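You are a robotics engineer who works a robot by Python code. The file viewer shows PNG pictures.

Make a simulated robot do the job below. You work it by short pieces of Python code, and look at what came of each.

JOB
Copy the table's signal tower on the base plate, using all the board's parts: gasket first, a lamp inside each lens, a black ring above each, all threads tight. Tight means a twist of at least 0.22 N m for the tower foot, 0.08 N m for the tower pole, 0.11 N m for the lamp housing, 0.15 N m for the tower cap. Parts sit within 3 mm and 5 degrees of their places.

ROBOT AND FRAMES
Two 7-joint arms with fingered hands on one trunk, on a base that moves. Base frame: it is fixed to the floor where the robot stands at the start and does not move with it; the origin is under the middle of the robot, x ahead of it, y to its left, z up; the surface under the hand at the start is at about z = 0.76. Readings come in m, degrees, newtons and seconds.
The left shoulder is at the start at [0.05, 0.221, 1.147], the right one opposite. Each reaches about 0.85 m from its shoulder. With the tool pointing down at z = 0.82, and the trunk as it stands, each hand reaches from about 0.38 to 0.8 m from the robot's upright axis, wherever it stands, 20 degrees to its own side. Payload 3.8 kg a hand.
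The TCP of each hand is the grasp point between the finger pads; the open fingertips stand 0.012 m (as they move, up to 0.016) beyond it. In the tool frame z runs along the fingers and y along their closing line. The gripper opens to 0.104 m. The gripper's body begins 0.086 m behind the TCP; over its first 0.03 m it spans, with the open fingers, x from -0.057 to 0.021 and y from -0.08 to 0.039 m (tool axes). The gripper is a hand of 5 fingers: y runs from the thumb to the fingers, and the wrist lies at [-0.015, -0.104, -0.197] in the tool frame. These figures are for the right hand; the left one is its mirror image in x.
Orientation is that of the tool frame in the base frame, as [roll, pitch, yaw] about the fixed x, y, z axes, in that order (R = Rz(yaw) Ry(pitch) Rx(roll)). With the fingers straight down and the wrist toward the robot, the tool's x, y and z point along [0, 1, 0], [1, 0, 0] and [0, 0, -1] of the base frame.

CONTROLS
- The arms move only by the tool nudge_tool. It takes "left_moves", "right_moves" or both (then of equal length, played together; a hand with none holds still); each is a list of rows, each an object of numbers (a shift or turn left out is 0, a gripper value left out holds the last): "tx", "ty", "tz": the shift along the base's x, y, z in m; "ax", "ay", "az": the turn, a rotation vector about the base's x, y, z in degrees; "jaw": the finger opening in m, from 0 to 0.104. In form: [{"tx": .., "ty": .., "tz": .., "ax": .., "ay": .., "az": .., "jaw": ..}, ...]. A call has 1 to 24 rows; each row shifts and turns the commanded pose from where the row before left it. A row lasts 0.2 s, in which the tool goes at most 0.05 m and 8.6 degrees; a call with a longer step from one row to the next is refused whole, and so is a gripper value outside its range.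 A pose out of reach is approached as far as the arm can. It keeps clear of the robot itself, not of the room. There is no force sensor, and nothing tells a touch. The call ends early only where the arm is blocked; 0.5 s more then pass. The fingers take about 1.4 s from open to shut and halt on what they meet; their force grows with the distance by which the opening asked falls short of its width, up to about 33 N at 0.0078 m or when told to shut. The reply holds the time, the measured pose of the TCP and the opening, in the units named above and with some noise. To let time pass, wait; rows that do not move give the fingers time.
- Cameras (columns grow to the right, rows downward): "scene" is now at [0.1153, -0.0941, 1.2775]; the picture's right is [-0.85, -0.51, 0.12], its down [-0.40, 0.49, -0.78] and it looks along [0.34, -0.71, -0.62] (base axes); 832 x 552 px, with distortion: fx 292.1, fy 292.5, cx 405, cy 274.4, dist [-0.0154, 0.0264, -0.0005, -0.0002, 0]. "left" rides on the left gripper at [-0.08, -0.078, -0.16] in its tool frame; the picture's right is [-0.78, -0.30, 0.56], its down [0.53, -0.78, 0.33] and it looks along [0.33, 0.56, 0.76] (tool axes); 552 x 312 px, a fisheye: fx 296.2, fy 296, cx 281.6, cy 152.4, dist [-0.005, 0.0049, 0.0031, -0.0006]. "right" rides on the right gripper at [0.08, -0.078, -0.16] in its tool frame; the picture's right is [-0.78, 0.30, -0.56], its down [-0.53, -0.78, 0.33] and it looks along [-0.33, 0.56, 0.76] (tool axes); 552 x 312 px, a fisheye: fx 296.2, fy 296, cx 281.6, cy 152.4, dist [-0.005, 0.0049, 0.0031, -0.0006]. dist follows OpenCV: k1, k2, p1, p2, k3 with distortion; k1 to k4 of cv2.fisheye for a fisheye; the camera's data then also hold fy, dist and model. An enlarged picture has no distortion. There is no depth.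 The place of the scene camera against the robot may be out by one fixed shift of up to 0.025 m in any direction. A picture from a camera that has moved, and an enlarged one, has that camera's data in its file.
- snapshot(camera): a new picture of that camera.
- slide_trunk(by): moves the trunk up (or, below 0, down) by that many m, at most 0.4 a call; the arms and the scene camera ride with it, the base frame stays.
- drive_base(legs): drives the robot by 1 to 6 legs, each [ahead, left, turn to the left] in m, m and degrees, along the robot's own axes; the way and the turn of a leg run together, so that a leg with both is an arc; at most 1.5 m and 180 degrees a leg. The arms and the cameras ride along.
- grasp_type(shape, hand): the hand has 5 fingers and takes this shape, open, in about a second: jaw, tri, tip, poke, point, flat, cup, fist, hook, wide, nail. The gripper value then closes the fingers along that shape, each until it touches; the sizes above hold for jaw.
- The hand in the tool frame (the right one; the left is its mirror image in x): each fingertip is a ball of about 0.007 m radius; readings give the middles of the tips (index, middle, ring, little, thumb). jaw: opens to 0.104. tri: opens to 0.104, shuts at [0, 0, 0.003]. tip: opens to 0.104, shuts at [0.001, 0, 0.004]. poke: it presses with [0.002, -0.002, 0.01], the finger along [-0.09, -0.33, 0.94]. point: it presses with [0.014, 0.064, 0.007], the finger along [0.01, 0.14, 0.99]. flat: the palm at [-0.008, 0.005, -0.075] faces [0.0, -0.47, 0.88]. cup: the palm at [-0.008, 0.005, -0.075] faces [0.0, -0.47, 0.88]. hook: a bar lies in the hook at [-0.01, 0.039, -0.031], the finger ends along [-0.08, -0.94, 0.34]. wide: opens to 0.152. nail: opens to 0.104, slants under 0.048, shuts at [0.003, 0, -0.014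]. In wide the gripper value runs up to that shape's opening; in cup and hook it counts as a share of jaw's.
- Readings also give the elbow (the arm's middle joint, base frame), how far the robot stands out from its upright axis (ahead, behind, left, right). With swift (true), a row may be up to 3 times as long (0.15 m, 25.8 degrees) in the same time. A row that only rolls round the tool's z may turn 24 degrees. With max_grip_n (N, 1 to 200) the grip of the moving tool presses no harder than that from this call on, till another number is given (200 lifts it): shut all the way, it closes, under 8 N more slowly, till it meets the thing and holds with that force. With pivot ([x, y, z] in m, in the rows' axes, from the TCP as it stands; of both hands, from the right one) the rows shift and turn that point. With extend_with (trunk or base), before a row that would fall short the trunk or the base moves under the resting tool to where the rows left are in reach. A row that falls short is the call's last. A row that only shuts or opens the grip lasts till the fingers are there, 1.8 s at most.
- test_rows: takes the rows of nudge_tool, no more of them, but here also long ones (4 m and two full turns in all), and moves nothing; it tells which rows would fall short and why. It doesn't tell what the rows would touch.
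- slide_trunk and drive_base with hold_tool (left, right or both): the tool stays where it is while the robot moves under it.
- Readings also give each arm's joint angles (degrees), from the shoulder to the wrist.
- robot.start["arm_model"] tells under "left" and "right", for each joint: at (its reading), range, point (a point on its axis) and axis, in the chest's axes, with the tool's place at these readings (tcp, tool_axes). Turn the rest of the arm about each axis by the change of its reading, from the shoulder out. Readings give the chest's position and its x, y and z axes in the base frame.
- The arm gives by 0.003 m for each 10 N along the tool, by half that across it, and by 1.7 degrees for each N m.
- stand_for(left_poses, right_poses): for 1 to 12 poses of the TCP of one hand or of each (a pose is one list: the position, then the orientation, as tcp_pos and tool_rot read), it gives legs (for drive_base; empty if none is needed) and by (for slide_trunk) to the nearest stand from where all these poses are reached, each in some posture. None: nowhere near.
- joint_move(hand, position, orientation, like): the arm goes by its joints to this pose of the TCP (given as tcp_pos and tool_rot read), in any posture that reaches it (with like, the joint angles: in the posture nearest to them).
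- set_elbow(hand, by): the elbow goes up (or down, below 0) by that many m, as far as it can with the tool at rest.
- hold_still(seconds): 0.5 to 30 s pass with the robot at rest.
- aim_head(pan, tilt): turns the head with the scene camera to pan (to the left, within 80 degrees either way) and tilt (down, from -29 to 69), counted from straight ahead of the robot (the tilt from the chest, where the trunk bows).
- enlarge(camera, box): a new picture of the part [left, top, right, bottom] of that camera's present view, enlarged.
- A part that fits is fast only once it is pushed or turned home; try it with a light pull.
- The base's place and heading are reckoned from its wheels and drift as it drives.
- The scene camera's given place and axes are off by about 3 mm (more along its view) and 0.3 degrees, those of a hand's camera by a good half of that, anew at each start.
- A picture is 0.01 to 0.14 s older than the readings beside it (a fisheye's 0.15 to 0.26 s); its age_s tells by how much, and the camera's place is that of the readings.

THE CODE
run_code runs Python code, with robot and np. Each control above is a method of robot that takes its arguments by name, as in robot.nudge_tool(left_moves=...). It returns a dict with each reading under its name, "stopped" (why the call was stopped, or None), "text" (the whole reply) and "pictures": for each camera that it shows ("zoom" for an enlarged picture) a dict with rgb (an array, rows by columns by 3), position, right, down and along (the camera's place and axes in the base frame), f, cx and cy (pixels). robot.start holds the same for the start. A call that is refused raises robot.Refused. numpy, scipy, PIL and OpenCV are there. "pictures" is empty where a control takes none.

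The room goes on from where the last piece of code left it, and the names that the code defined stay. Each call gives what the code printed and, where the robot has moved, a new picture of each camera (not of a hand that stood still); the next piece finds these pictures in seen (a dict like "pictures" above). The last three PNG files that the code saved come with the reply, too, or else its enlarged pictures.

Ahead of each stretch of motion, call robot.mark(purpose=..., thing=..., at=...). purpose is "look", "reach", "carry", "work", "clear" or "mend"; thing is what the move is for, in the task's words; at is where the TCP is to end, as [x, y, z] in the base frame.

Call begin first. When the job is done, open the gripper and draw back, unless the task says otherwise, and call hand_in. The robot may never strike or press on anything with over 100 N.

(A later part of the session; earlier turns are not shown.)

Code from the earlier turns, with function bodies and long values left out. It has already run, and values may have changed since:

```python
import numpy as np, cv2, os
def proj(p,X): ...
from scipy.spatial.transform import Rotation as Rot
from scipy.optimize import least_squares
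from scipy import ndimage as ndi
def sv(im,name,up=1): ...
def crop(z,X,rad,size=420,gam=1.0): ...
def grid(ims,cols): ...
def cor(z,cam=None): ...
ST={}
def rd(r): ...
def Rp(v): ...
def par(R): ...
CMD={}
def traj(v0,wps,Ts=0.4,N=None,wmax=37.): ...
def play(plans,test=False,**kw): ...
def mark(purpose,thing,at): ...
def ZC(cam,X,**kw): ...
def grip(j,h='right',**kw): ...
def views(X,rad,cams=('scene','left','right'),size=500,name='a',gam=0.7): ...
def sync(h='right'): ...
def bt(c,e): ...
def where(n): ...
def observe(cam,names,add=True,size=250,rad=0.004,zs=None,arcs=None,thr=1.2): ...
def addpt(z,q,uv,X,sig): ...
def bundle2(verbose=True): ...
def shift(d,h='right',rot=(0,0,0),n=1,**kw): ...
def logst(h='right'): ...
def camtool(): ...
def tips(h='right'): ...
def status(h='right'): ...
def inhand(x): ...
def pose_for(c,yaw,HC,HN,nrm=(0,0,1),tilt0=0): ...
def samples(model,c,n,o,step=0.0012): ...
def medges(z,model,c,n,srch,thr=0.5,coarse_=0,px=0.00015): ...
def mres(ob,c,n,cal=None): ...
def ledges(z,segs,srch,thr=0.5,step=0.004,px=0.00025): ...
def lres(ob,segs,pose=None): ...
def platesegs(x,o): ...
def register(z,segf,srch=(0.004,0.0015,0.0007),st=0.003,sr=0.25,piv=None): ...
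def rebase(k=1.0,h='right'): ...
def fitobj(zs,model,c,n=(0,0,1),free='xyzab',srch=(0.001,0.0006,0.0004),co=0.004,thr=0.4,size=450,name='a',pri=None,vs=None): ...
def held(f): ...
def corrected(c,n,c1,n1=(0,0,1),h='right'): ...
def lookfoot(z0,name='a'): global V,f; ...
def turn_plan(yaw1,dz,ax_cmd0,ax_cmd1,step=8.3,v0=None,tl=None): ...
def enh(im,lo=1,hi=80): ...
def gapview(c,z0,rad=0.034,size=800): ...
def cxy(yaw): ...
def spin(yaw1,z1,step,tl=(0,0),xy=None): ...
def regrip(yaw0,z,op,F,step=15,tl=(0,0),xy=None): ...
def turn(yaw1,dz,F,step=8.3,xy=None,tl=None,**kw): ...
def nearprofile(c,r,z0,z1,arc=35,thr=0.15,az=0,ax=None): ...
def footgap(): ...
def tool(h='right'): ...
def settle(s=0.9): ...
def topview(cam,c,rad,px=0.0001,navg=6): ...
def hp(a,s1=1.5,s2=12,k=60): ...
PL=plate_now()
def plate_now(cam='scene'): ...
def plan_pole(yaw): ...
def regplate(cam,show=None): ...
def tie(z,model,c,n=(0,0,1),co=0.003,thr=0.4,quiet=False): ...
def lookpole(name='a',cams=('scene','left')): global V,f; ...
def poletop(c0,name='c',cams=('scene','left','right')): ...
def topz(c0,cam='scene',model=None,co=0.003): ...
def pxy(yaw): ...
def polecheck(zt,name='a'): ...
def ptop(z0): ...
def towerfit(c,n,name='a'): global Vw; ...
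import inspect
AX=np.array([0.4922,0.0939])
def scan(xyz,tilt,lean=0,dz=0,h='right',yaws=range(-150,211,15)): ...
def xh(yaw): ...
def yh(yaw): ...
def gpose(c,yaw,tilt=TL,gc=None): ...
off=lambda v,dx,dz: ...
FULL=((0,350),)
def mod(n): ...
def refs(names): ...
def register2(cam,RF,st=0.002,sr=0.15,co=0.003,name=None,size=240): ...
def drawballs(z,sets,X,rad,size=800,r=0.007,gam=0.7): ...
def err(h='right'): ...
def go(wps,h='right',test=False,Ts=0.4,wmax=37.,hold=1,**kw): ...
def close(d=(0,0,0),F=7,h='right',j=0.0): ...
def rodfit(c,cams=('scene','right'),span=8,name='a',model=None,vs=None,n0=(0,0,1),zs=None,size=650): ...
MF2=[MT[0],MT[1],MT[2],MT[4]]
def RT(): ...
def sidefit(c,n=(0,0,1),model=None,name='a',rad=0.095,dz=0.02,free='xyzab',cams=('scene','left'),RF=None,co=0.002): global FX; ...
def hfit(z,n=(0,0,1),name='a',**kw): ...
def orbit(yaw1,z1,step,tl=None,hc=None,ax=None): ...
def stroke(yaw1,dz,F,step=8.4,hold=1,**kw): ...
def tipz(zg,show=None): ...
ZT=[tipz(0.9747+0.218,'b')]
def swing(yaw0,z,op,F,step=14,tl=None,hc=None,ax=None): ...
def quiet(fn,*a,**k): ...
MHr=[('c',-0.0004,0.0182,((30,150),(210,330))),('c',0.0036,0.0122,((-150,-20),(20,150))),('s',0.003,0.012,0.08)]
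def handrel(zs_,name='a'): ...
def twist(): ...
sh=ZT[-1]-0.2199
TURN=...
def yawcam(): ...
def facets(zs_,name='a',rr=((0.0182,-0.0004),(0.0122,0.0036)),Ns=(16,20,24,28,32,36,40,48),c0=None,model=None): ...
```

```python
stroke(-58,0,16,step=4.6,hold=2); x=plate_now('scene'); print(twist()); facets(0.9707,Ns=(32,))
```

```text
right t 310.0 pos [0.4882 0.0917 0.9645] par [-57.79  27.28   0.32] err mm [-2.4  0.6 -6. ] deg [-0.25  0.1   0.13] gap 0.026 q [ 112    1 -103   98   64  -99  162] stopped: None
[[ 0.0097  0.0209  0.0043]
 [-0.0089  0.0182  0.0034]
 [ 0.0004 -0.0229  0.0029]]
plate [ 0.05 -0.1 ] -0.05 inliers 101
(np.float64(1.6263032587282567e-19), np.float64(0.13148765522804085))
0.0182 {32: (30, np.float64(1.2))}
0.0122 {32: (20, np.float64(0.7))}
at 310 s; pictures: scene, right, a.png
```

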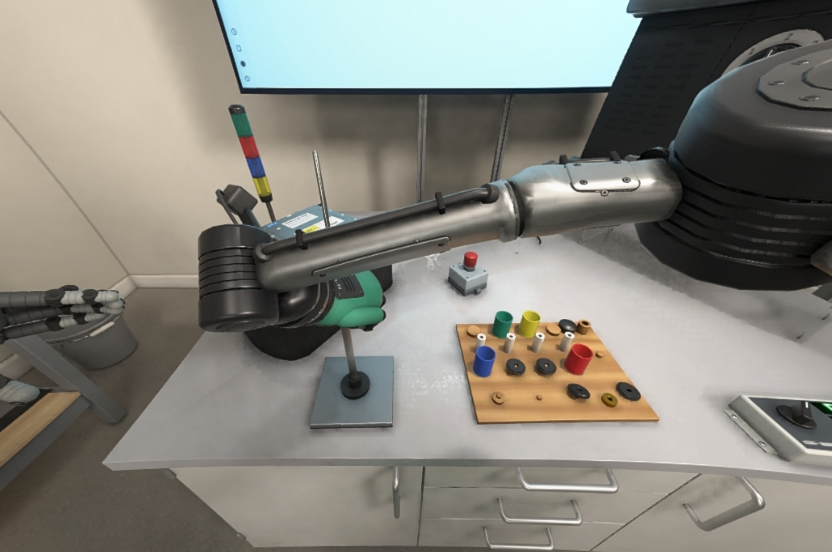

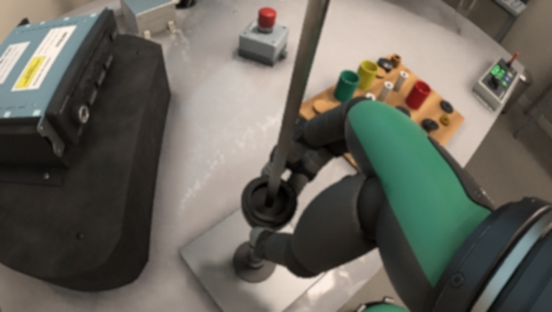

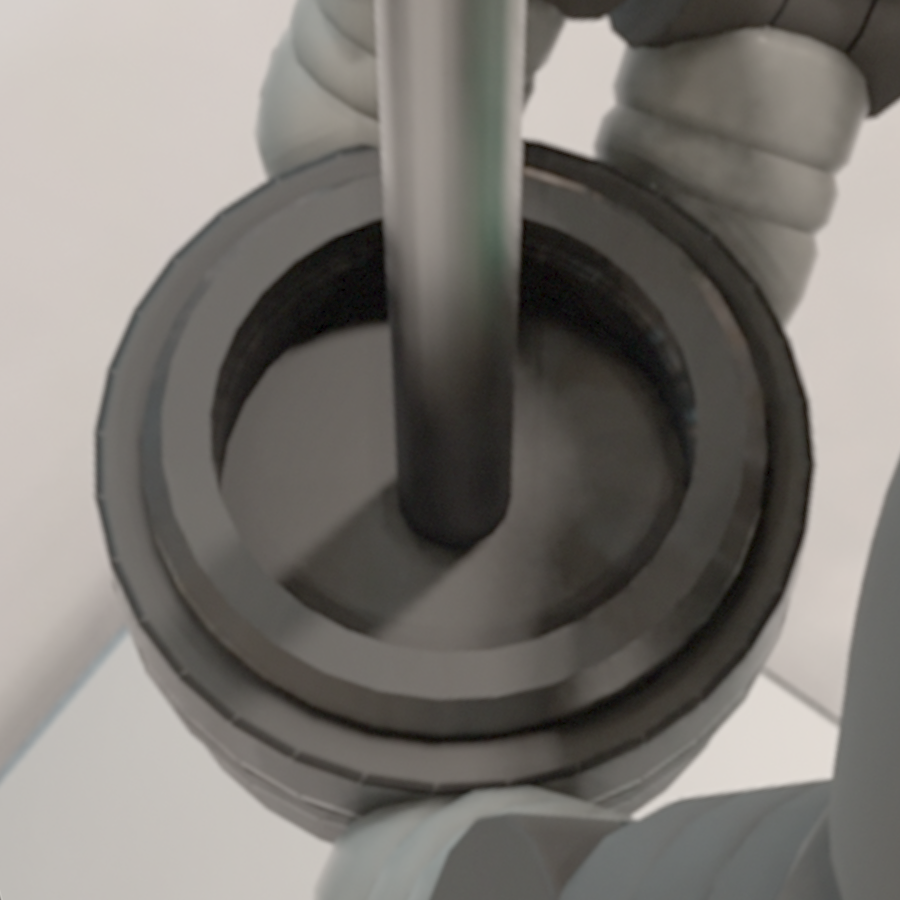

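```python
def truepose(names,foot=True,st=0.003,sr=0.4,**kw):
    fx=register2('right',([(np.r_[AX,0.7769],MF2)] if foot else [])+refs(names),st=st,sr=sr,**kw); p,R=tool(); p1,R1=fx.pt(p),fx.Q@R
    e=np.degrees(Rot.from_matrix(R1@Rp(CMD['right']).T).as_rotvec()); print('true',p1,'-CMD mm',((p1-CMD['right'][:3])*1e3).round(2),'deg',e.round(3)); return p1,R1
nm=['green','yellow','red','ringF','lamp4','brass']
a=truepose(nm,name='b'); a=truepose(nm)
r=rd(robot.nudge_tool(right_moves=[{'jaw':0.052},{}],max_grip_n=16)); status()
b=truepose(nm); b=truepose(nm)
print('spring back',np.degrees(Rot.from_matrix(b[1]@a[1].T).as_rotvec()),(b[0]-a[0])*1e3)
facets(0.9707,Ns=(32,)); tipz(1.189)
```

```text
reg right [1.7  1.01 1.11] [0.12 0.1  0.18] [(99, 0.14), (103, 0.11), (94, 0.14), (93, 0.09), (39, 0.05), (42, 0.11), (29, 0.05)]
true [0.4899 0.0927 0.9656] -CMD mm [-0.68  1.59 -4.9 ] deg [-0.133  0.203  0.316]
reg right [1.67 0.96 1.18] [0.13 0.11 0.19] [(99, 0.12), (103, 0.11), (92, 0.14), (92, 0.09), (41, 0.05), (43, 0.11), (29, 0.04)]
true [0.4898 0.0926 0.9656] -CMD mm [-0.71  1.54 -4.83] deg [-0.122  0.206  0.322]
right t 311.8 pos [0.4883 0.0912 0.9663] par [-58.2   27.35   0.34] err mm [-2.2  0.1 -4.1] deg [-0.2   0.05 -0.27] gap 0.0527 q [ 112    1 -103   98   65  -99  162] stopped: None
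reg right [2.71 0.95 0.13] [0.06 0.19 0.01] [(79, 0.11), (100, 0.13), (103, 0.09), (74, 0.11), (37, 0.11), (37, 0.06), (29, 0.04)]
true [0.491  0.0922 0.9664] -CMD mm [ 0.48  1.09 -4.02] deg [-0.134  0.24  -0.258]
reg right [2.7  0.86 0.23] [0.08 0.2  0.02] [(73, 0.1), (100, 0.13), (102, 0.08), (72, 0.11), (38, 0.12), (37, 0.04), (29, 0.04)]
true [0.491  0.0921 0.9666] -CMD mm [ 0.47  1.   -3.92] deg [-0.117  0.247 -0.251]
spring back [ 0.0041  0.0409 -0.5735] [ 1.1809 -0.5352  0.9141]
0.0182 {32: (33, np.float64(0.8))}
0.0122 {32: (16, np.float64(0.4))}
reg scene [-0.01  0.1   0.07] [-0.01 -0.01 -0.  ] [(99, 0.1), (69, 0.05)]
rod tip z 1.19069 side mm 0.16
at 312 s; pictures: scene, right, b.png, a.png
```

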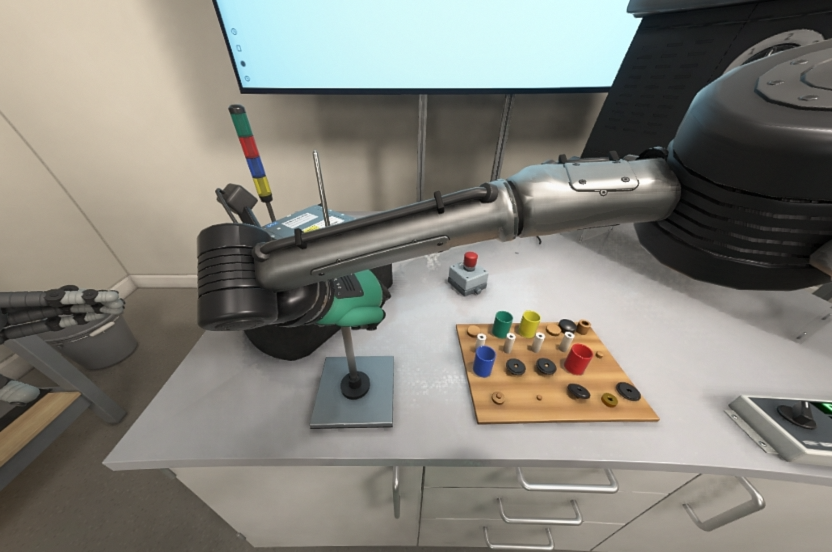

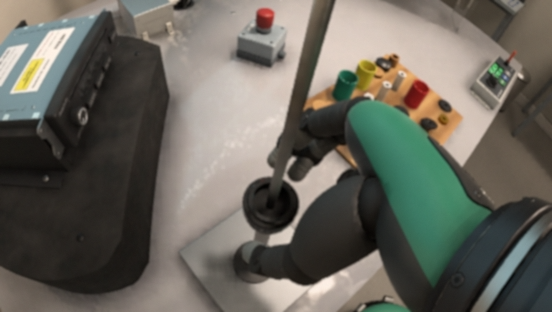

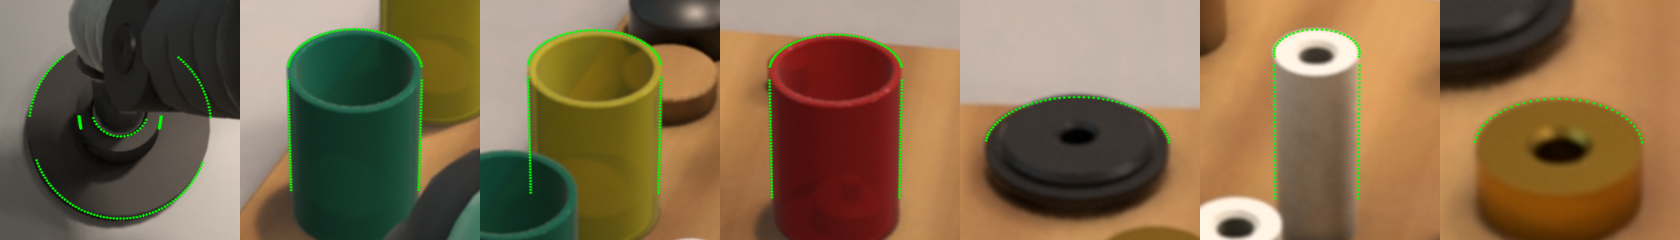

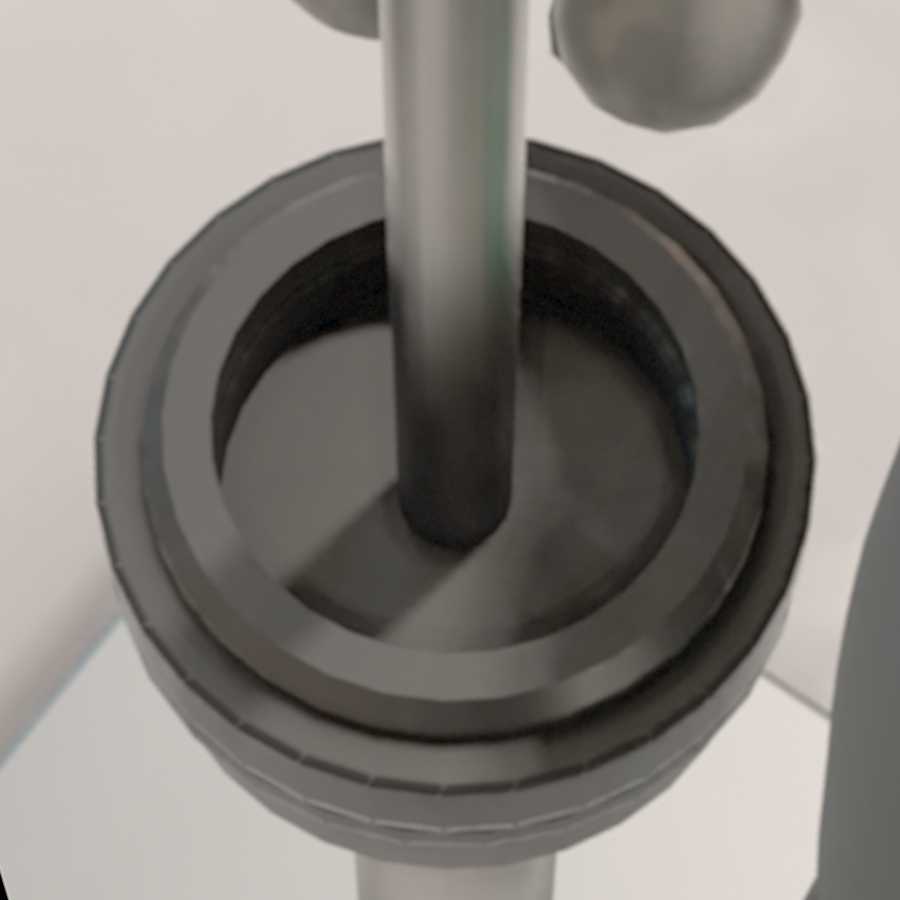

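```python
ZS=0.9707; ZTIP=1.1903
v=CMD['right'][:6].copy(); B=where('brass')
hov=np.r_[B[:2],0.848,-5,21,0]
wps=[(off(v,-0.05,0.003),0.5,None),([0.45,-0.12,0.95,-35,24,0],1,None),(hov+[0,0.01,0.025,0,0,0],1,None),(hov,0.6,None)]
go(wps,test=True)
mark('clear','lamp housing',off(v,-0.05,0.003))
P,J=traj(CMD['right'],wps); 
quiet(play,{'right':(P[:3],{})}) if False else None
mark('reach','brass disc',[*B[:2],0.782])
go(wps,hold=0)
r=rd(robot.grasp_type(shape='tip',hand='right')); status(); print(ST['right_fingertips'])
a=truepose(['red','ringB','ringF','lamp4','lamp3','brass','yellow'],foot=False)
Vw=views([*B[:2],0.83],0.1,cams=('scene','right'),size=800)
```

```text
17 rows: every row is in reach
right fingertips at the last pose, as now bent (base frame): [[0.473, -1.043, 0.843], [0.475, -1.059, 0.836], [0.439, -1.1, 0.886], [0.44, -1.113, 0.888], [0.407, -1.06, 0.84]]
right t 315.3 pos [ 0.4609 -0.3617  0.8434] par [-5.09 21.07 -0.26] err mm [-1.9  1.1 -4.6] deg [ 0.05 -0.24 -0.18] gap 0.0527 q [ 112   96 -125  113   81  -30   31] stopped: None
right t 316.2 pos [ 0.4609 -0.3616  0.8432] par [-5.11 21.   -0.26] err mm [-1.9  1.2 -4.8] deg [-0.03 -0.24 -0.21] gap 0.0993 q [ 112   96 -125  113   81  -30   32] stopped: None
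[[0.0011, 0.0588, 0.0016], [-0.0095, -0.0046, -0.0436], [-0.0246, -0.0075, -0.0547], [-0.0359, -0.0079, -0.0614], [0.0, -0.059, 0.0019]]
reg right [-0.5   0.15 -0.27] [-0.04 -0.03  0.02] [(104, 0.03), (46, 0.05), (6, 0.18), (62, 0.07), (73, 0.05), (29, 0.05), (102, 0.05)]
true [ 0.4604 -0.3615  0.843 ] -CMD mm [-2.42  1.37 -5.03] deg [-0.065 -0.279 -0.184]
at 316 s; pictures: scene, right, a.png
```

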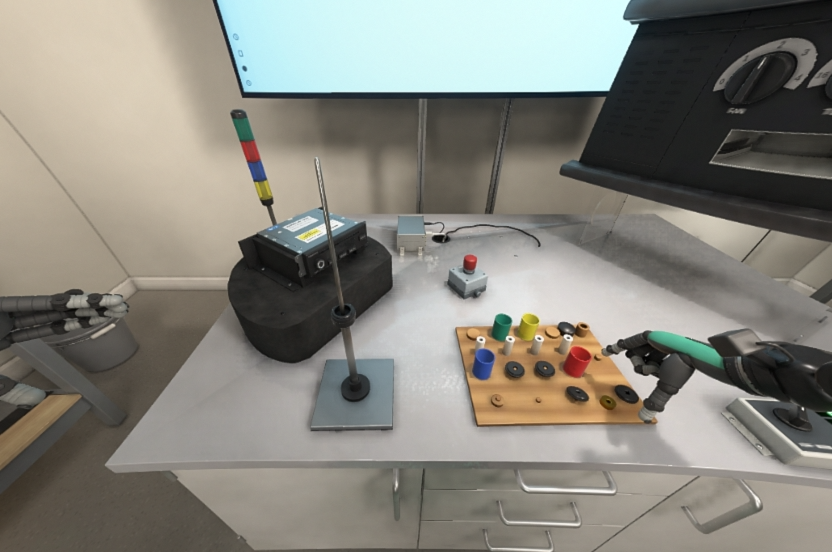

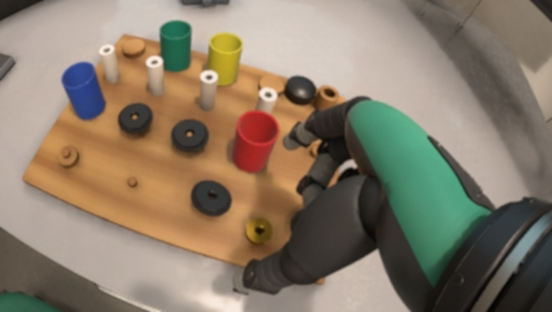

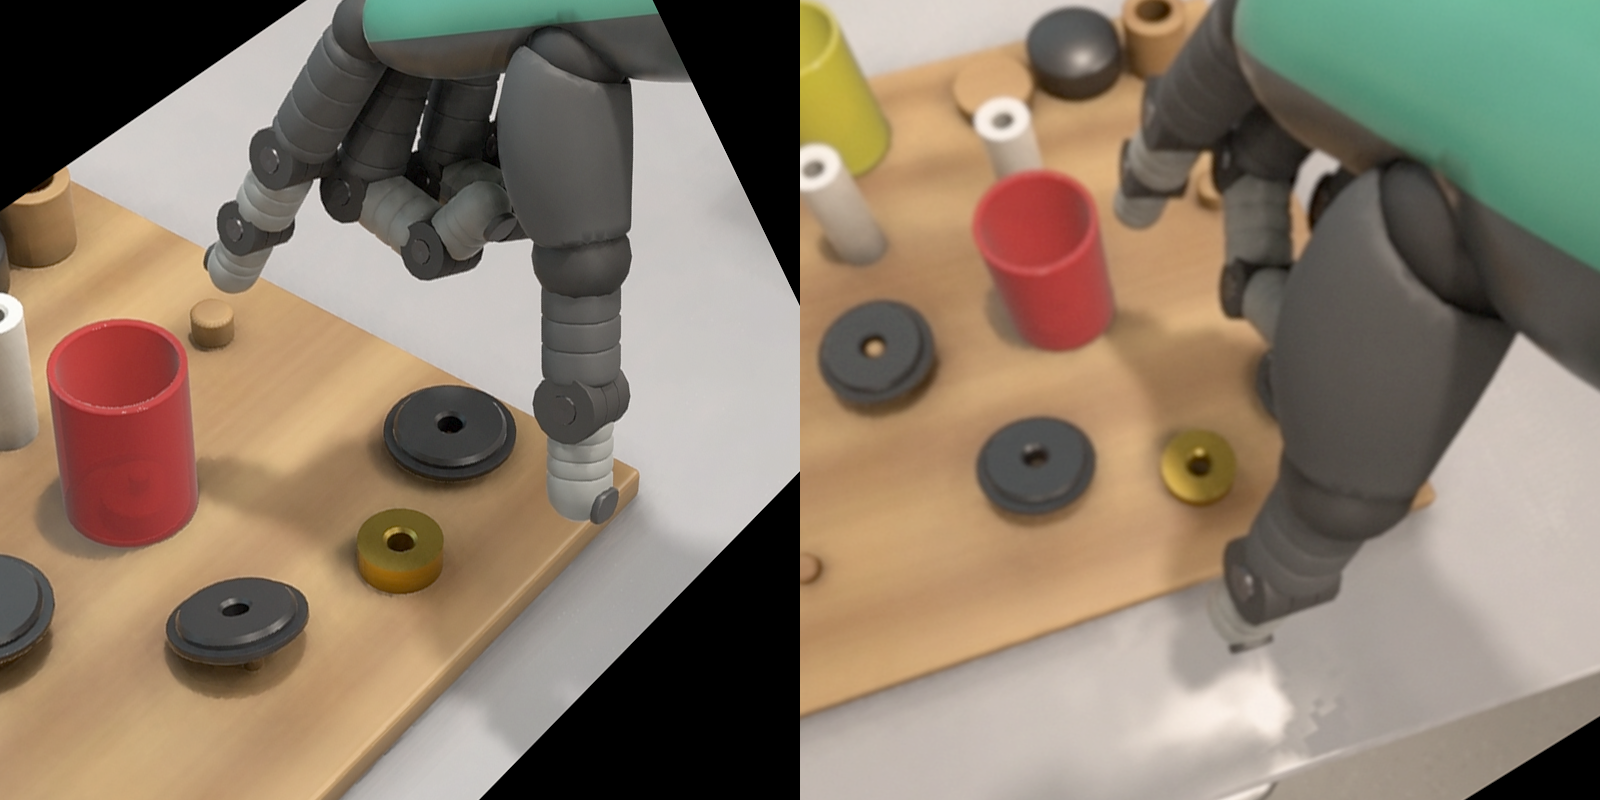

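```python
nm=['red','ringB','lamp4','lamp3','brass','yellow','ringA','lamp2']
fr=register2('right',refs(nm)); fs=register2('scene',refs(nm+['ringF']),st=0.0005,sr=0.1)
zs=views([0.479,-0.314,0.78],0.03,cams=('scene','right'),name='b',size=800,gam=0.55)
MR2=[('c',0,0.0183,((100,260),)),('c',-0.0017,0.0183,((-70,70),))]
best=None
for n0 in [(0,0,1),(0.2,0,1),(0,0.2,1),(-0.2,0,1),(0,-0.2,1),(0.15,0.15,1),(-0.15,0.15,1)]:
    f=fitobj([fs(zs['scene']),fr(zs['right'])],MR2,[0.479,-0.314,0.781],n0,co=0.004,srch=(0.002,0.001,0.0006,0.0004),name=None,vs=dict(scene=0.0001,right=0.0002),size=700)
    sc=sum((np.abs(mres(o,f['c'],f['n']))<0.00015).sum() for o in f['obs'])
    if best is None or sc>best[0]: best=(sc,f)
f=best[1]; sv(grid(f['ims'],2),'a'); print(best[0],f['c'],f['n'])
```

```text
reg right [-0.34  0.1  -0.53] [ 0.02 -0.05  0.03] [(104, 0.03), (46, 0.09), (63, 0.07), (73, 0.05), (29, 0.02), (102, 0.03), (46, 0.03), (75, 0.1)]
reg scene [-0.32  0.42  0.05] [ 0.02 -0.05  0.05] [(106, 0.07), (46, 0.11), (61, 0.05), (60, 0.11), (29, 0.04), (111, 0.06), (46, 0.04), (71, 0.08), (46, 0.02)]
fit [ 0.4766 -0.3146  0.7772] lean deg [ 4.95 -0.77] scene n46 r0.12 d[-0.  0. -0.] | right n55 r0.05 d[ 0.2 -0.   0.1]
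fit [ 0.478  -0.3138  0.7781] lean deg [12.34 -0.09] scene n56 r0.06 d[-0. -0. -0.] | right n46 r0.12 d[0.1 0.  0.1]
fit [ 0.4788 -0.3143  0.7717] lean deg [-0.79  4.25] scene n54 r0.09 d[0. 0. 0.] | right n51 r0.13 d[-0.1 -0.  -0.1]
fit [ 0.4785 -0.3137  0.773 ] lean deg [-3.22  4.82] scene n40 r0.09 d[-0. -0. -0.] | right n34 r0.09 d[0.1 0.  0. ]
fit [ 0.476  -0.3146  0.7792] lean deg [ 4.78 -5.93] scene n34 r0.09 d[-0. -0. -0.] | right n65 r0.06 d[0.1 0.  0.1]
fit [ 0.4767 -0.3147  0.777 ] lean deg [5.95 0.26] scene n45 r0.06 d[-0.  0. -0.] | right n58 r0.06 d[ 0. -0.  0.]
fit [ 0.4775 -0.3138  0.7744] lean deg [-2.88  7.95] scene n45 r0.10 d[-0. -0. -0.] | right n25 r0.12 d[0. 0. 0.]
81 [ 0.4767 -0.3147  0.777 ] [0.1036 0.0044 0.9946]
at 316 s; pictures: b.png, a.png
```

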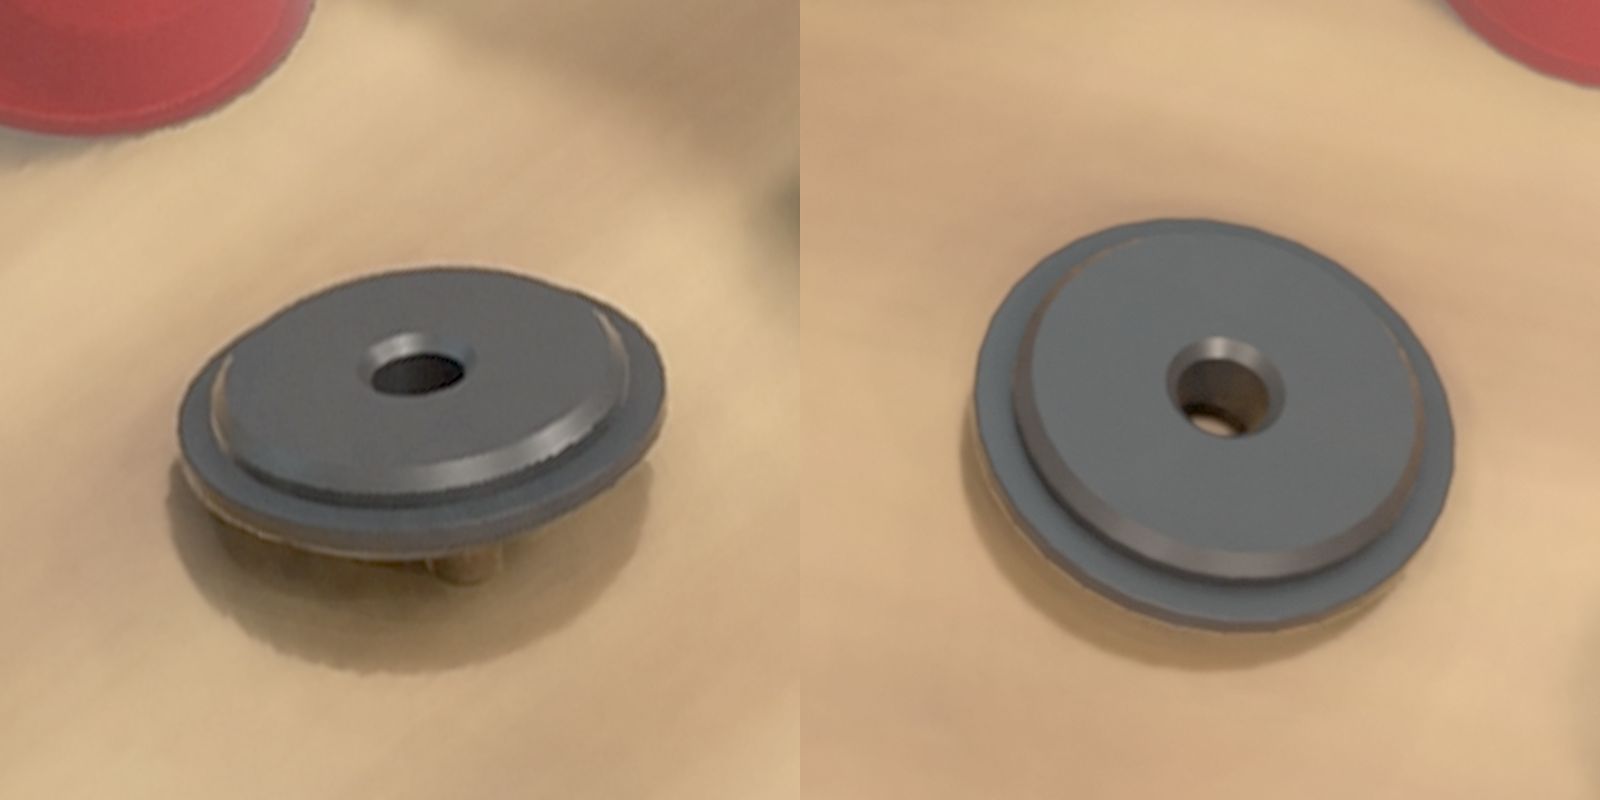

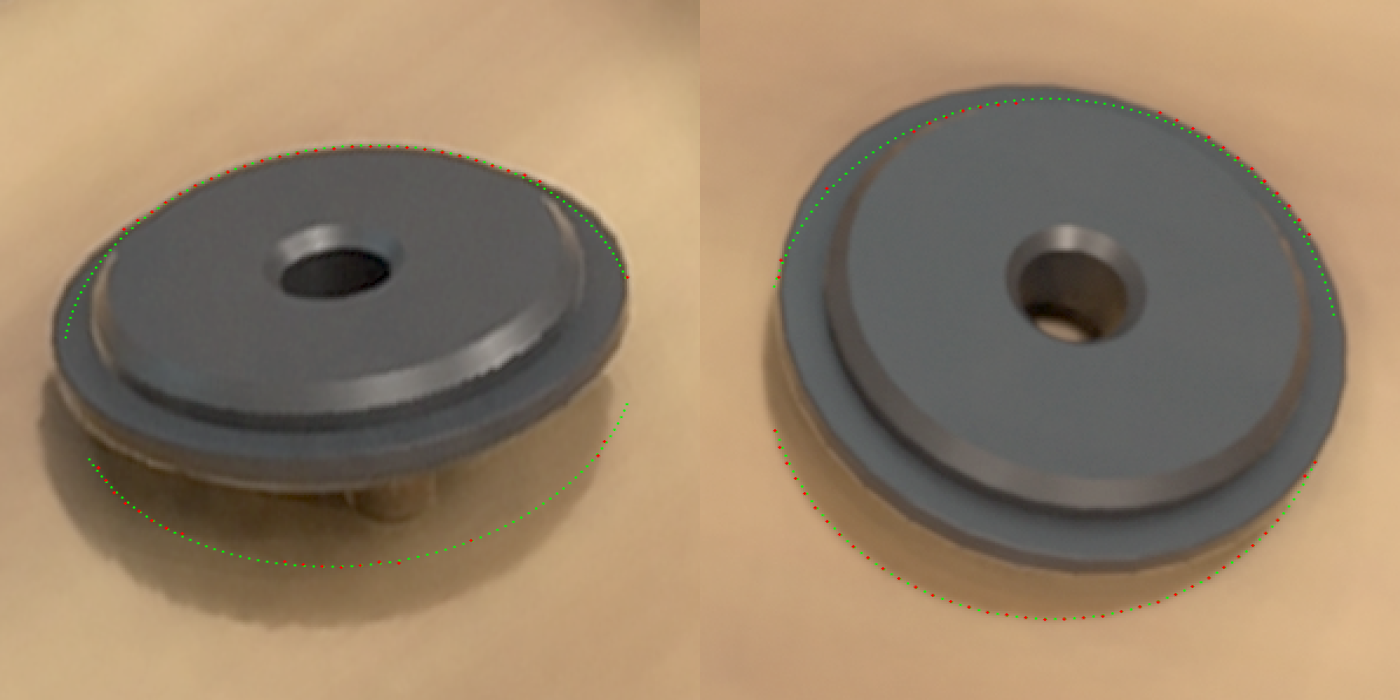

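```python
MR3=[('c',0,0.0183,((70,125),(235,290))),('c',-0.0017,0.0183,((-70,70),)),('c',0.0027,0.0045,FULL)]
best=None; zz=[fs(zs['scene']),fr(zs['right'])]
for t_ in (20,26):
  for az in (-40,-25,-10):
    n0=np.r_[np.tan(np.radians(t_))*yh(az),1]
    f=quiet(fitobj,zz,MR3,[0.478,-0.314,0.781],n0,co=0.003,srch=(0.0015,0.0008,0.0005,0.0004),name=None,vs=dict(scene=0.0001,right=0.0002),size=700)
    sc=sum((np.abs(mres(o,f['c'],f['n']))<0.00015).sum() for o in f['obs']); print(sc,f['c'],f['n'])
    if best is None or sc>best[0]: best=(sc,f)
f=best[1]; sv(grid(f['ims'],2),'a'); RTc,RTn=f['c'],f['n']; print(np.degrees(np.arccos(RTn[2])),np.degrees(np.arctan2(RTn[1],RTn[0])))
zs=views([0.636,-0.367,0.78],0.03,cams=('scene','right'),name=None)
MCap=[('s',0.0182,0.003,0.011),('c',0.0,0.0182,((-70,70),))]
f=fitobj([fs(zs['scene']),fr(zs['right'])],MCap,[0.635,-0.367,0.770],free='xyz',co=0.004,name='b',size=700); CAPc=f['c']
```

```text
126 [ 0.4783 -0.3154  0.7793] [ 0.2476 -0.1328  0.9597]
91 [ 0.4784 -0.3153  0.779 ] [ 0.254  -0.1024  0.9618]
86 [ 0.4784 -0.3153  0.779 ] [ 0.2556 -0.103   0.9613]
123 [ 0.4783 -0.3154  0.7793] [ 0.2476 -0.1329  0.9597]
91 [ 0.4783 -0.3153  0.7789] [ 0.2618 -0.1096  0.9589]
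84 [ 0.4784 -0.3153  0.779 ] [ 0.2566 -0.1043  0.9609]
16.319155885174297 -28.198826180376923
fit [ 0.6379 -0.3668  0.7703] lean deg [0. 0.] scene n23 r0.09 d[-0.  0. -0.] | right n44 r0.03 d[ 0.1 -0.1  0.2]
at 316 s; pictures: a.png, b.png
```

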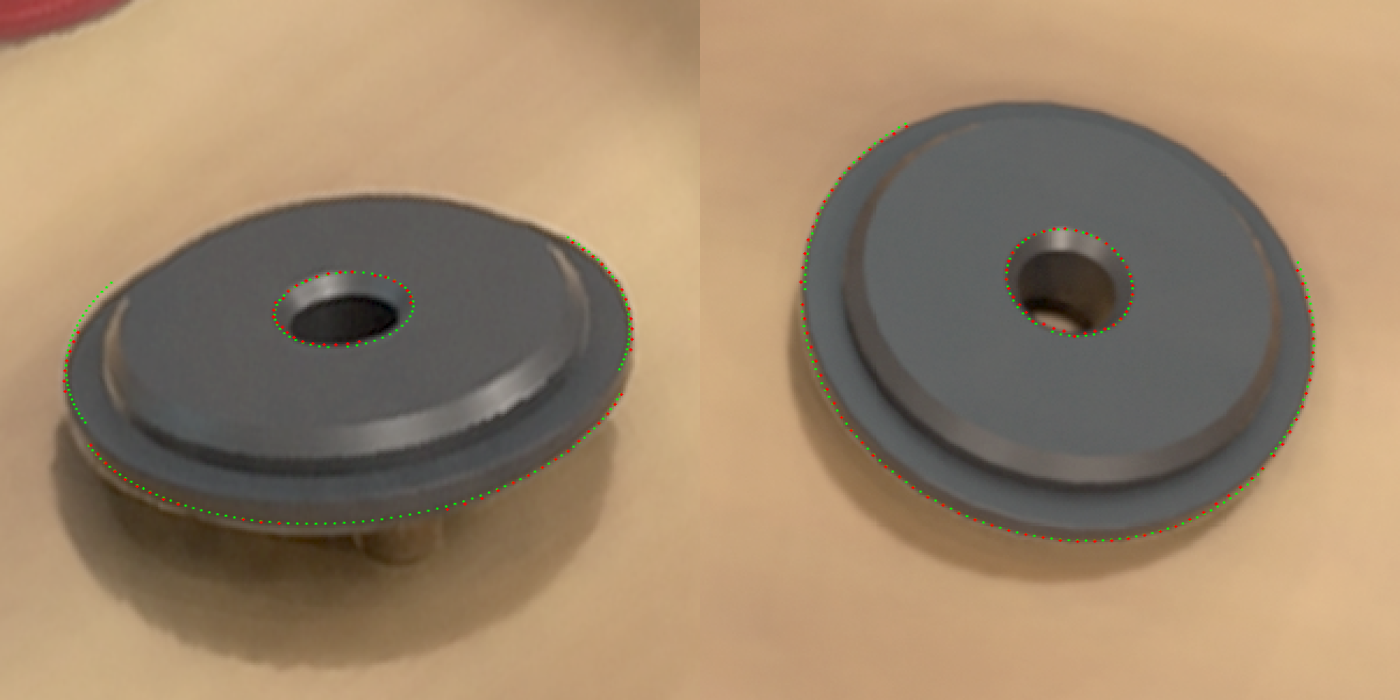

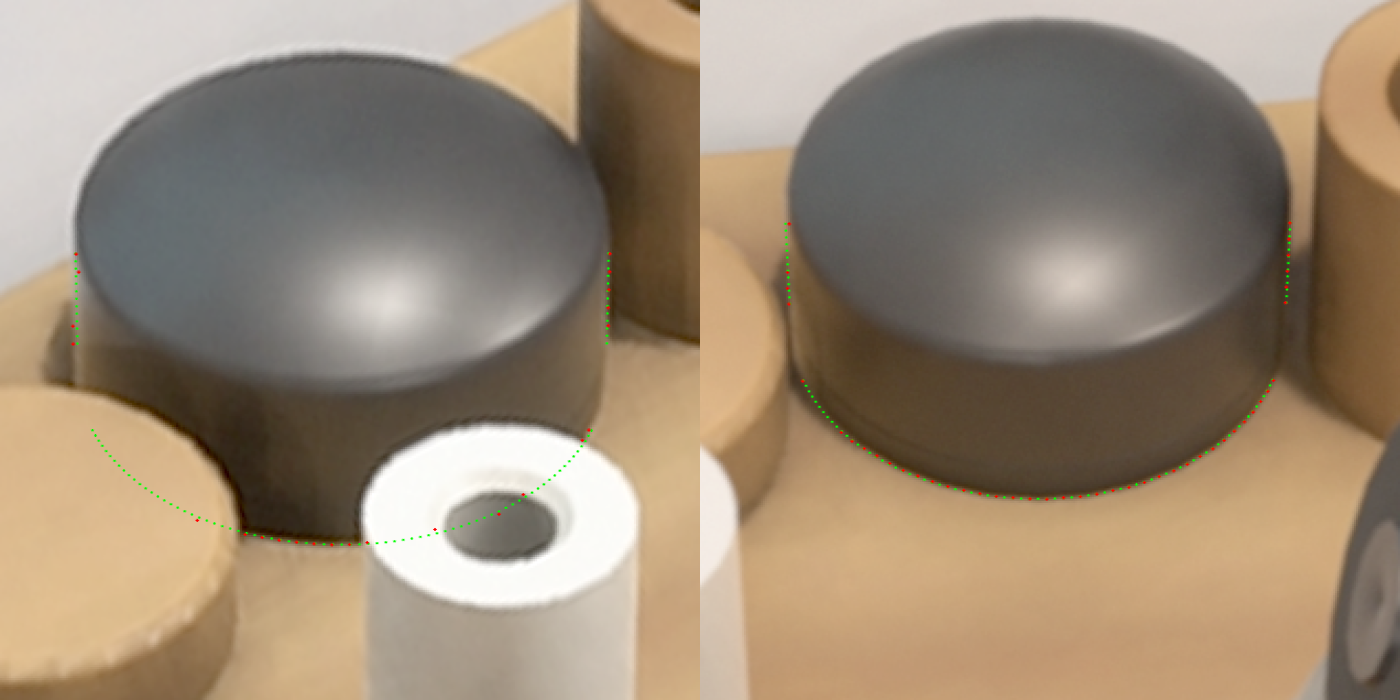

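```python
GT=np.array([0.0005,0,0.004])
def toward(g,p1=None,R1=None,rot=True):
    """command that brings the true tool pose to g"""
    if p1 is None: p1,R1=tool()
    c=np.array(g,float).copy(); c[:3]-=p1-CMD['right'][:3]
    if rot:
        e=par(R1); e[0]+=360*np.round((CMD['right'][3]-e[0])/360); c[3:]-=0.7*(e-CMD['right'][3:6])
    return c
gB=gpose([*B[:2],0.7792],-5,21,GT); print(gB)
t=toward(gB,*a)
go([(t+[0,0,0.025,0,0,0],0.16,0.038),(t+[0,0,0.004,0,0,0],0.14,None)],hold=2,max_grip_n=30)
print(ST['right_fingertips'])
a=truepose(['red','ringB','lamp4','lamp3','brass','yellow'],foot=False); print('to go',(gB[:3]-a[0])*1e3)
T0=a[0]+np.array(ST['right_fingertips'])[[0,4]]@a[1].T; print(T0)
z=ZC('scene',B); zr=ZC('right',B,half=60)
sv(grid([drawballs(fs(z),[(T0,(255,0,0))],B,0.04),drawballs(zr,[(tips()[[0,4]],(0,255,0))],B,0.04)],2),'a')
```

```text
[ 0.4626 -0.3647  0.7828 -5.     21.      0.    ]
right t 319.0 pos [ 0.4646 -0.3655  0.7868] par [-4.92 21.04  0.01] err mm [-0.5  0.6 -5. ] deg [-0.   -0.19 -0.04] gap 0.0369 q [ 106   89 -129  107   81  -18   32] stopped: None
[[0.0004, 0.026, 0.0036], [-0.0096, -0.0046, -0.0469], [-0.0246, -0.0075, -0.0547], [-0.0359, -0.0079, -0.0614], [0.0001, -0.027, 0.0034]]
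reg right [-1.5  -0.05 -0.03] [-0.07 -0.19  0.07] [(100, 0.02), (46, 0.04), (71, 0.06), (72, 0.08), (29, 0.03), (105, 0.03)]
true [ 0.4631 -0.3656  0.7867] -CMD mm [-1.99  0.5  -5.04] deg [-0.071 -0.373  0.03 ]
to go [-0.4244  0.8635 -3.9849]
[[ 0.4891 -0.3661  0.7836]
 [ 0.4363 -0.362   0.7835]]
at 319 s; pictures: scene, right, a.png
```

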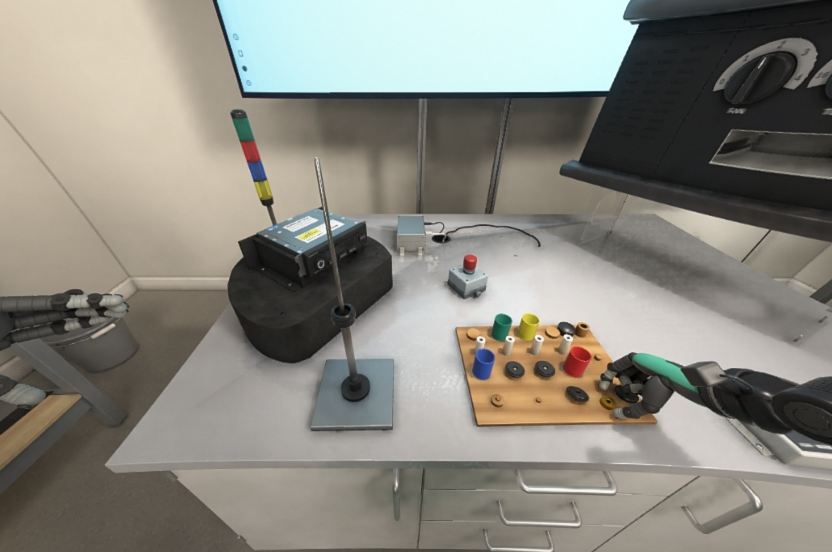

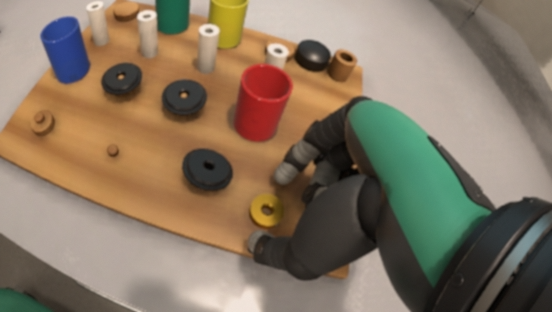

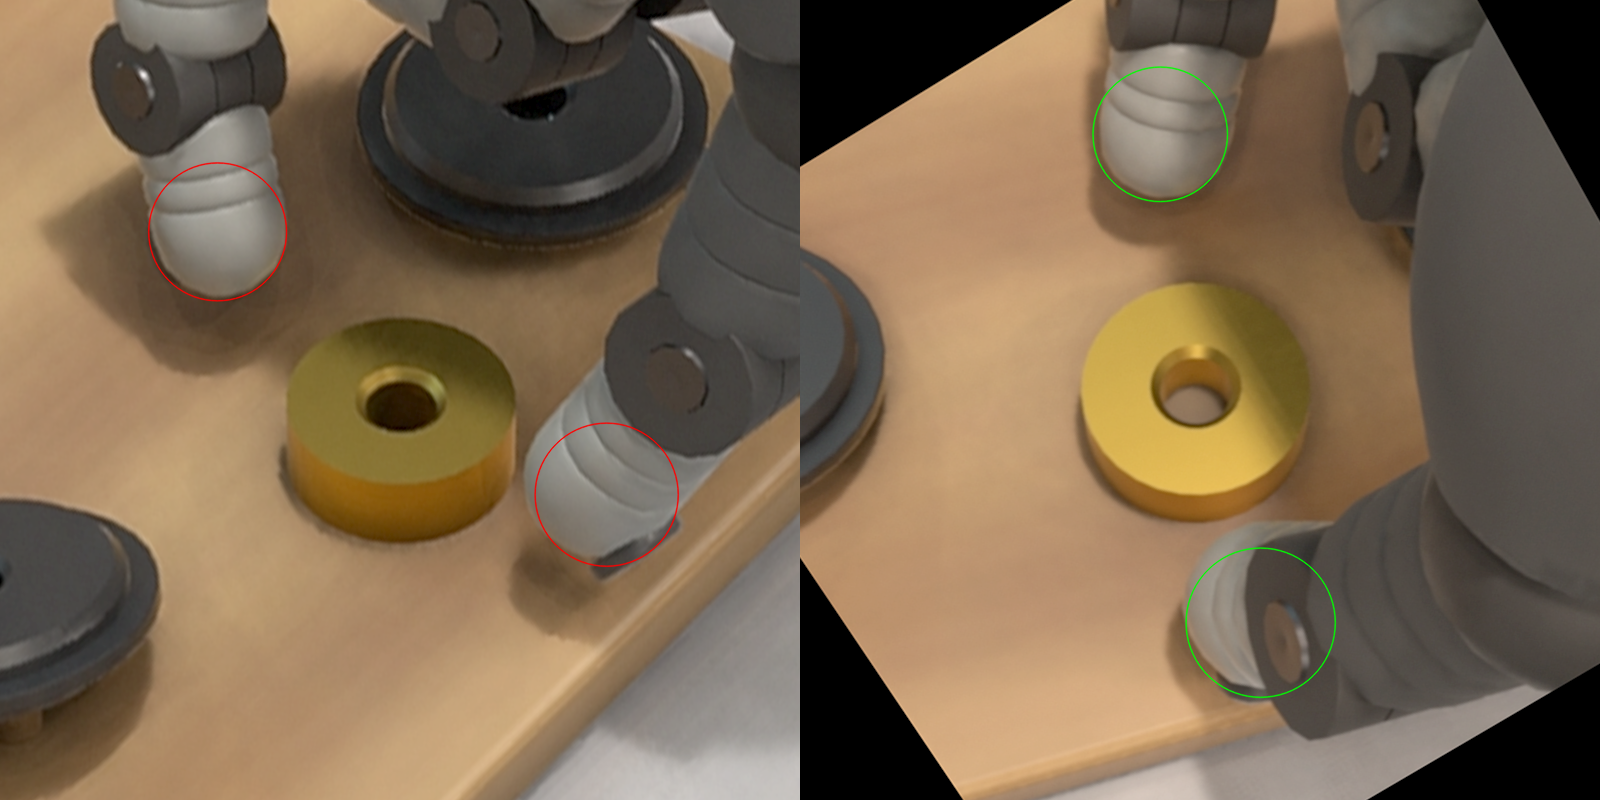

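```python
v=CMD['right'][:6].copy(); d=gB[:3]-a[0]+[0,0,-0.0003]
go([(v+np.r_[d,0,0,0],0.1,0.032)],hold=1)
a=truepose(['red','ringB','lamp4','lamp3','brass','yellow'],foot=False); print('to go',(gB[:3]-a[0])*1e3); T0=a[0]+np.array(ST['right_fingertips'])[[0,4]]@a[1].T; print(T0)
z=ZC('scene',B); zr=ZC('right',B,half=60)
sv(grid([drawballs(fs(z),[(T0,(255,0,0))],B,0.03),drawballs(zr,[(tips()[[0,4]],(0,255,0))],B,0.03)],2),'a')
```

```text
right t 320.2 pos [ 0.4646 -0.3668  0.7812] par [-4.84 21.07 -0.13] err mm [-0.  -1.6 -6.3] deg [ 0.01 -0.32 -0.01] gap 0.0321 q [ 105   89 -129  106   80  -17   32] stopped: None
reg right [-1.63  1.19  1.55] [-0.05 -0.11  0.03] [(101, 0.02), (46, 0.05), (71, 0.06), (72, 0.08), (29, 0.03), (92, 0.05)]
true [ 0.463  -0.3656  0.7828] -CMD mm [-1.67 -0.39 -4.71] deg [-0.036 -0.432  0.016]
to go [-0.3242  0.8945 -0.0334]
[[ 0.4874 -0.3652  0.7788]
 [ 0.4393 -0.3626  0.7801]]
at 320 s; pictures: scene, right, a.png
```

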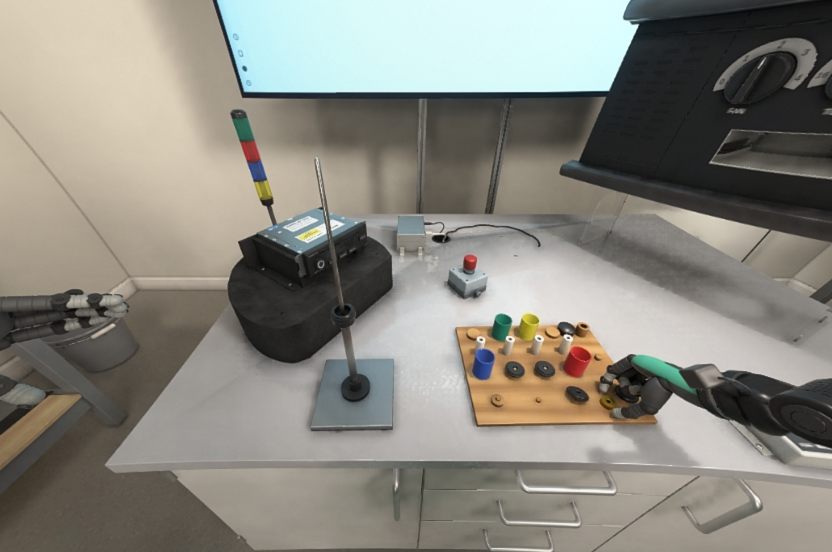

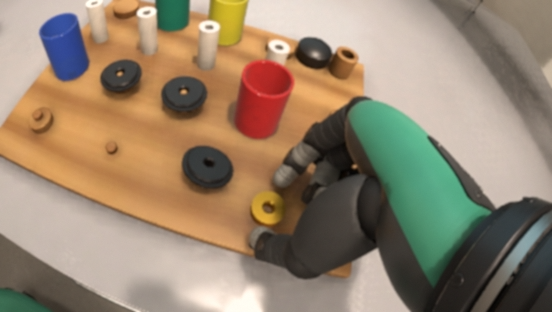

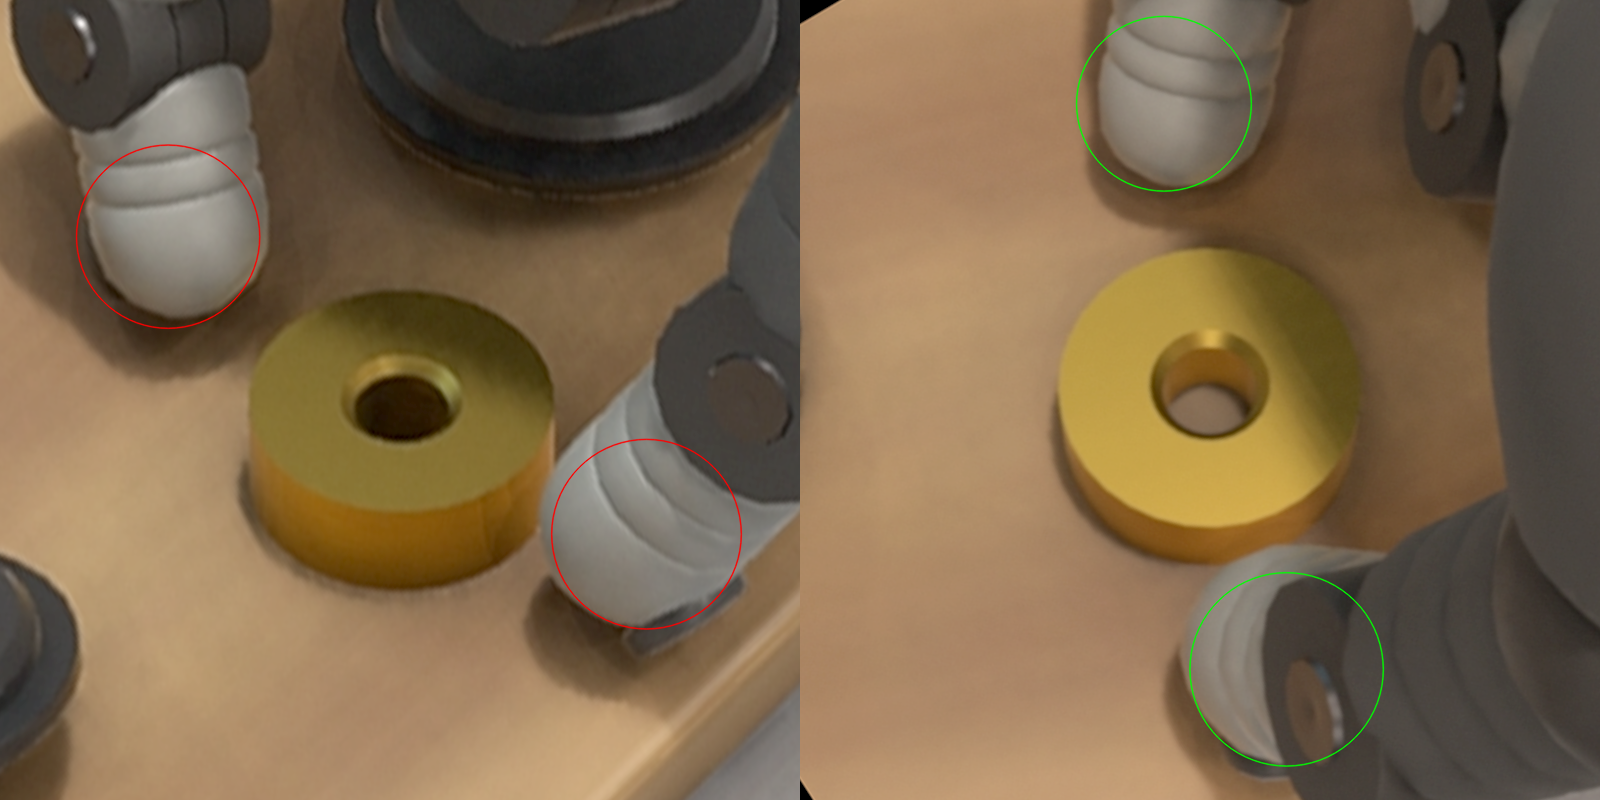

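```python
close((-0.0002,0.0009,-0.0004),4)
MB2=[('c',0,0.0114,FULL),('c',0,0.0045,FULL),('c',-0.0084,0.0114,((-60,60),))]
def inhand(c,model,n=(0,0,1),name='a',rad=0.03,cams=('scene','right'),co=0.003,**kw):
    zs=views(c,rad,cams=cams,name=None); f=fitobj(zs,model,c,n,co=co,size=650,vs=dict(scene=0.0003,right=0.001,left=0.001),name=name,**kw); return f,*held(f)
f,HC,HN=inhand(B,MB2,name='b')
mark('carry','brass disc',[*AX,0.985])
v=CMD['right'][:6].copy(); go([(v+[0,0,0.008,0,0,0],0.12,None),(v+[0,0,0.035,0,0,0],0.4,None)],hold=2)
p,R=tool(); f,HC,HN=inhand(p+R@HC,MB2,R@HN); print(ST['right_fingertips'])
```

```text
right t 321.7 pos [ 0.4645 -0.3645  0.7834] par [-4.86 21.08 -0.  ] err mm [ 0.1 -0.2 -3.7] deg [ 0.03 -0.21  0.01] gap 0.0175 q [ 105   89 -129  106   80  -17   33] stopped: None
[[ 0.0015  0.0139  0.0039]
 [-0.0086 -0.0044 -0.0494]
 [ 0.0003 -0.0182  0.0037]] [0.7803 0.8264 0.78  ]
fit [ 0.4624 -0.363   0.7798] lean deg [-1.38  0.45] scene n93 r0.07 d[-0.1 -0.  -0. ] | right n88 r0.02 d[1.4 0.2 0.4]
in hand [ 0.42 -0.9   3.64] [ 0.3649 -0.0246 -0.9307]
right t 323.4 pos [ 0.4641 -0.3655  0.8189] par [-4.99 21.06 -0.09] err mm [-0.3 -1.2 -3.2] deg [ 0.   -0.28 -0.16] gap 0.0159 q [ 107   93 -125  110   82  -24   30] stopped: None
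fit [ 0.4622 -0.3635  0.8147] lean deg [-2.21  0.28] scene n101 r0.07 d[-0.1  0.  -0.1] | right n93 r0.02 d[ 1.4 -0.5  0.7]
in hand [ 0.14 -0.65  3.81] [ 0.3604 -0.0374 -0.932 ]
[[0.0005, 0.015, 0.0047], [-0.0088, -0.0039, -0.0527], [-0.0247, -0.0064, -0.0599], [-0.036, -0.007, -0.0663], [0.0003, -0.0182, 0.0037]]
at 323 s; pictures: scene, right, b.png, a.png
```

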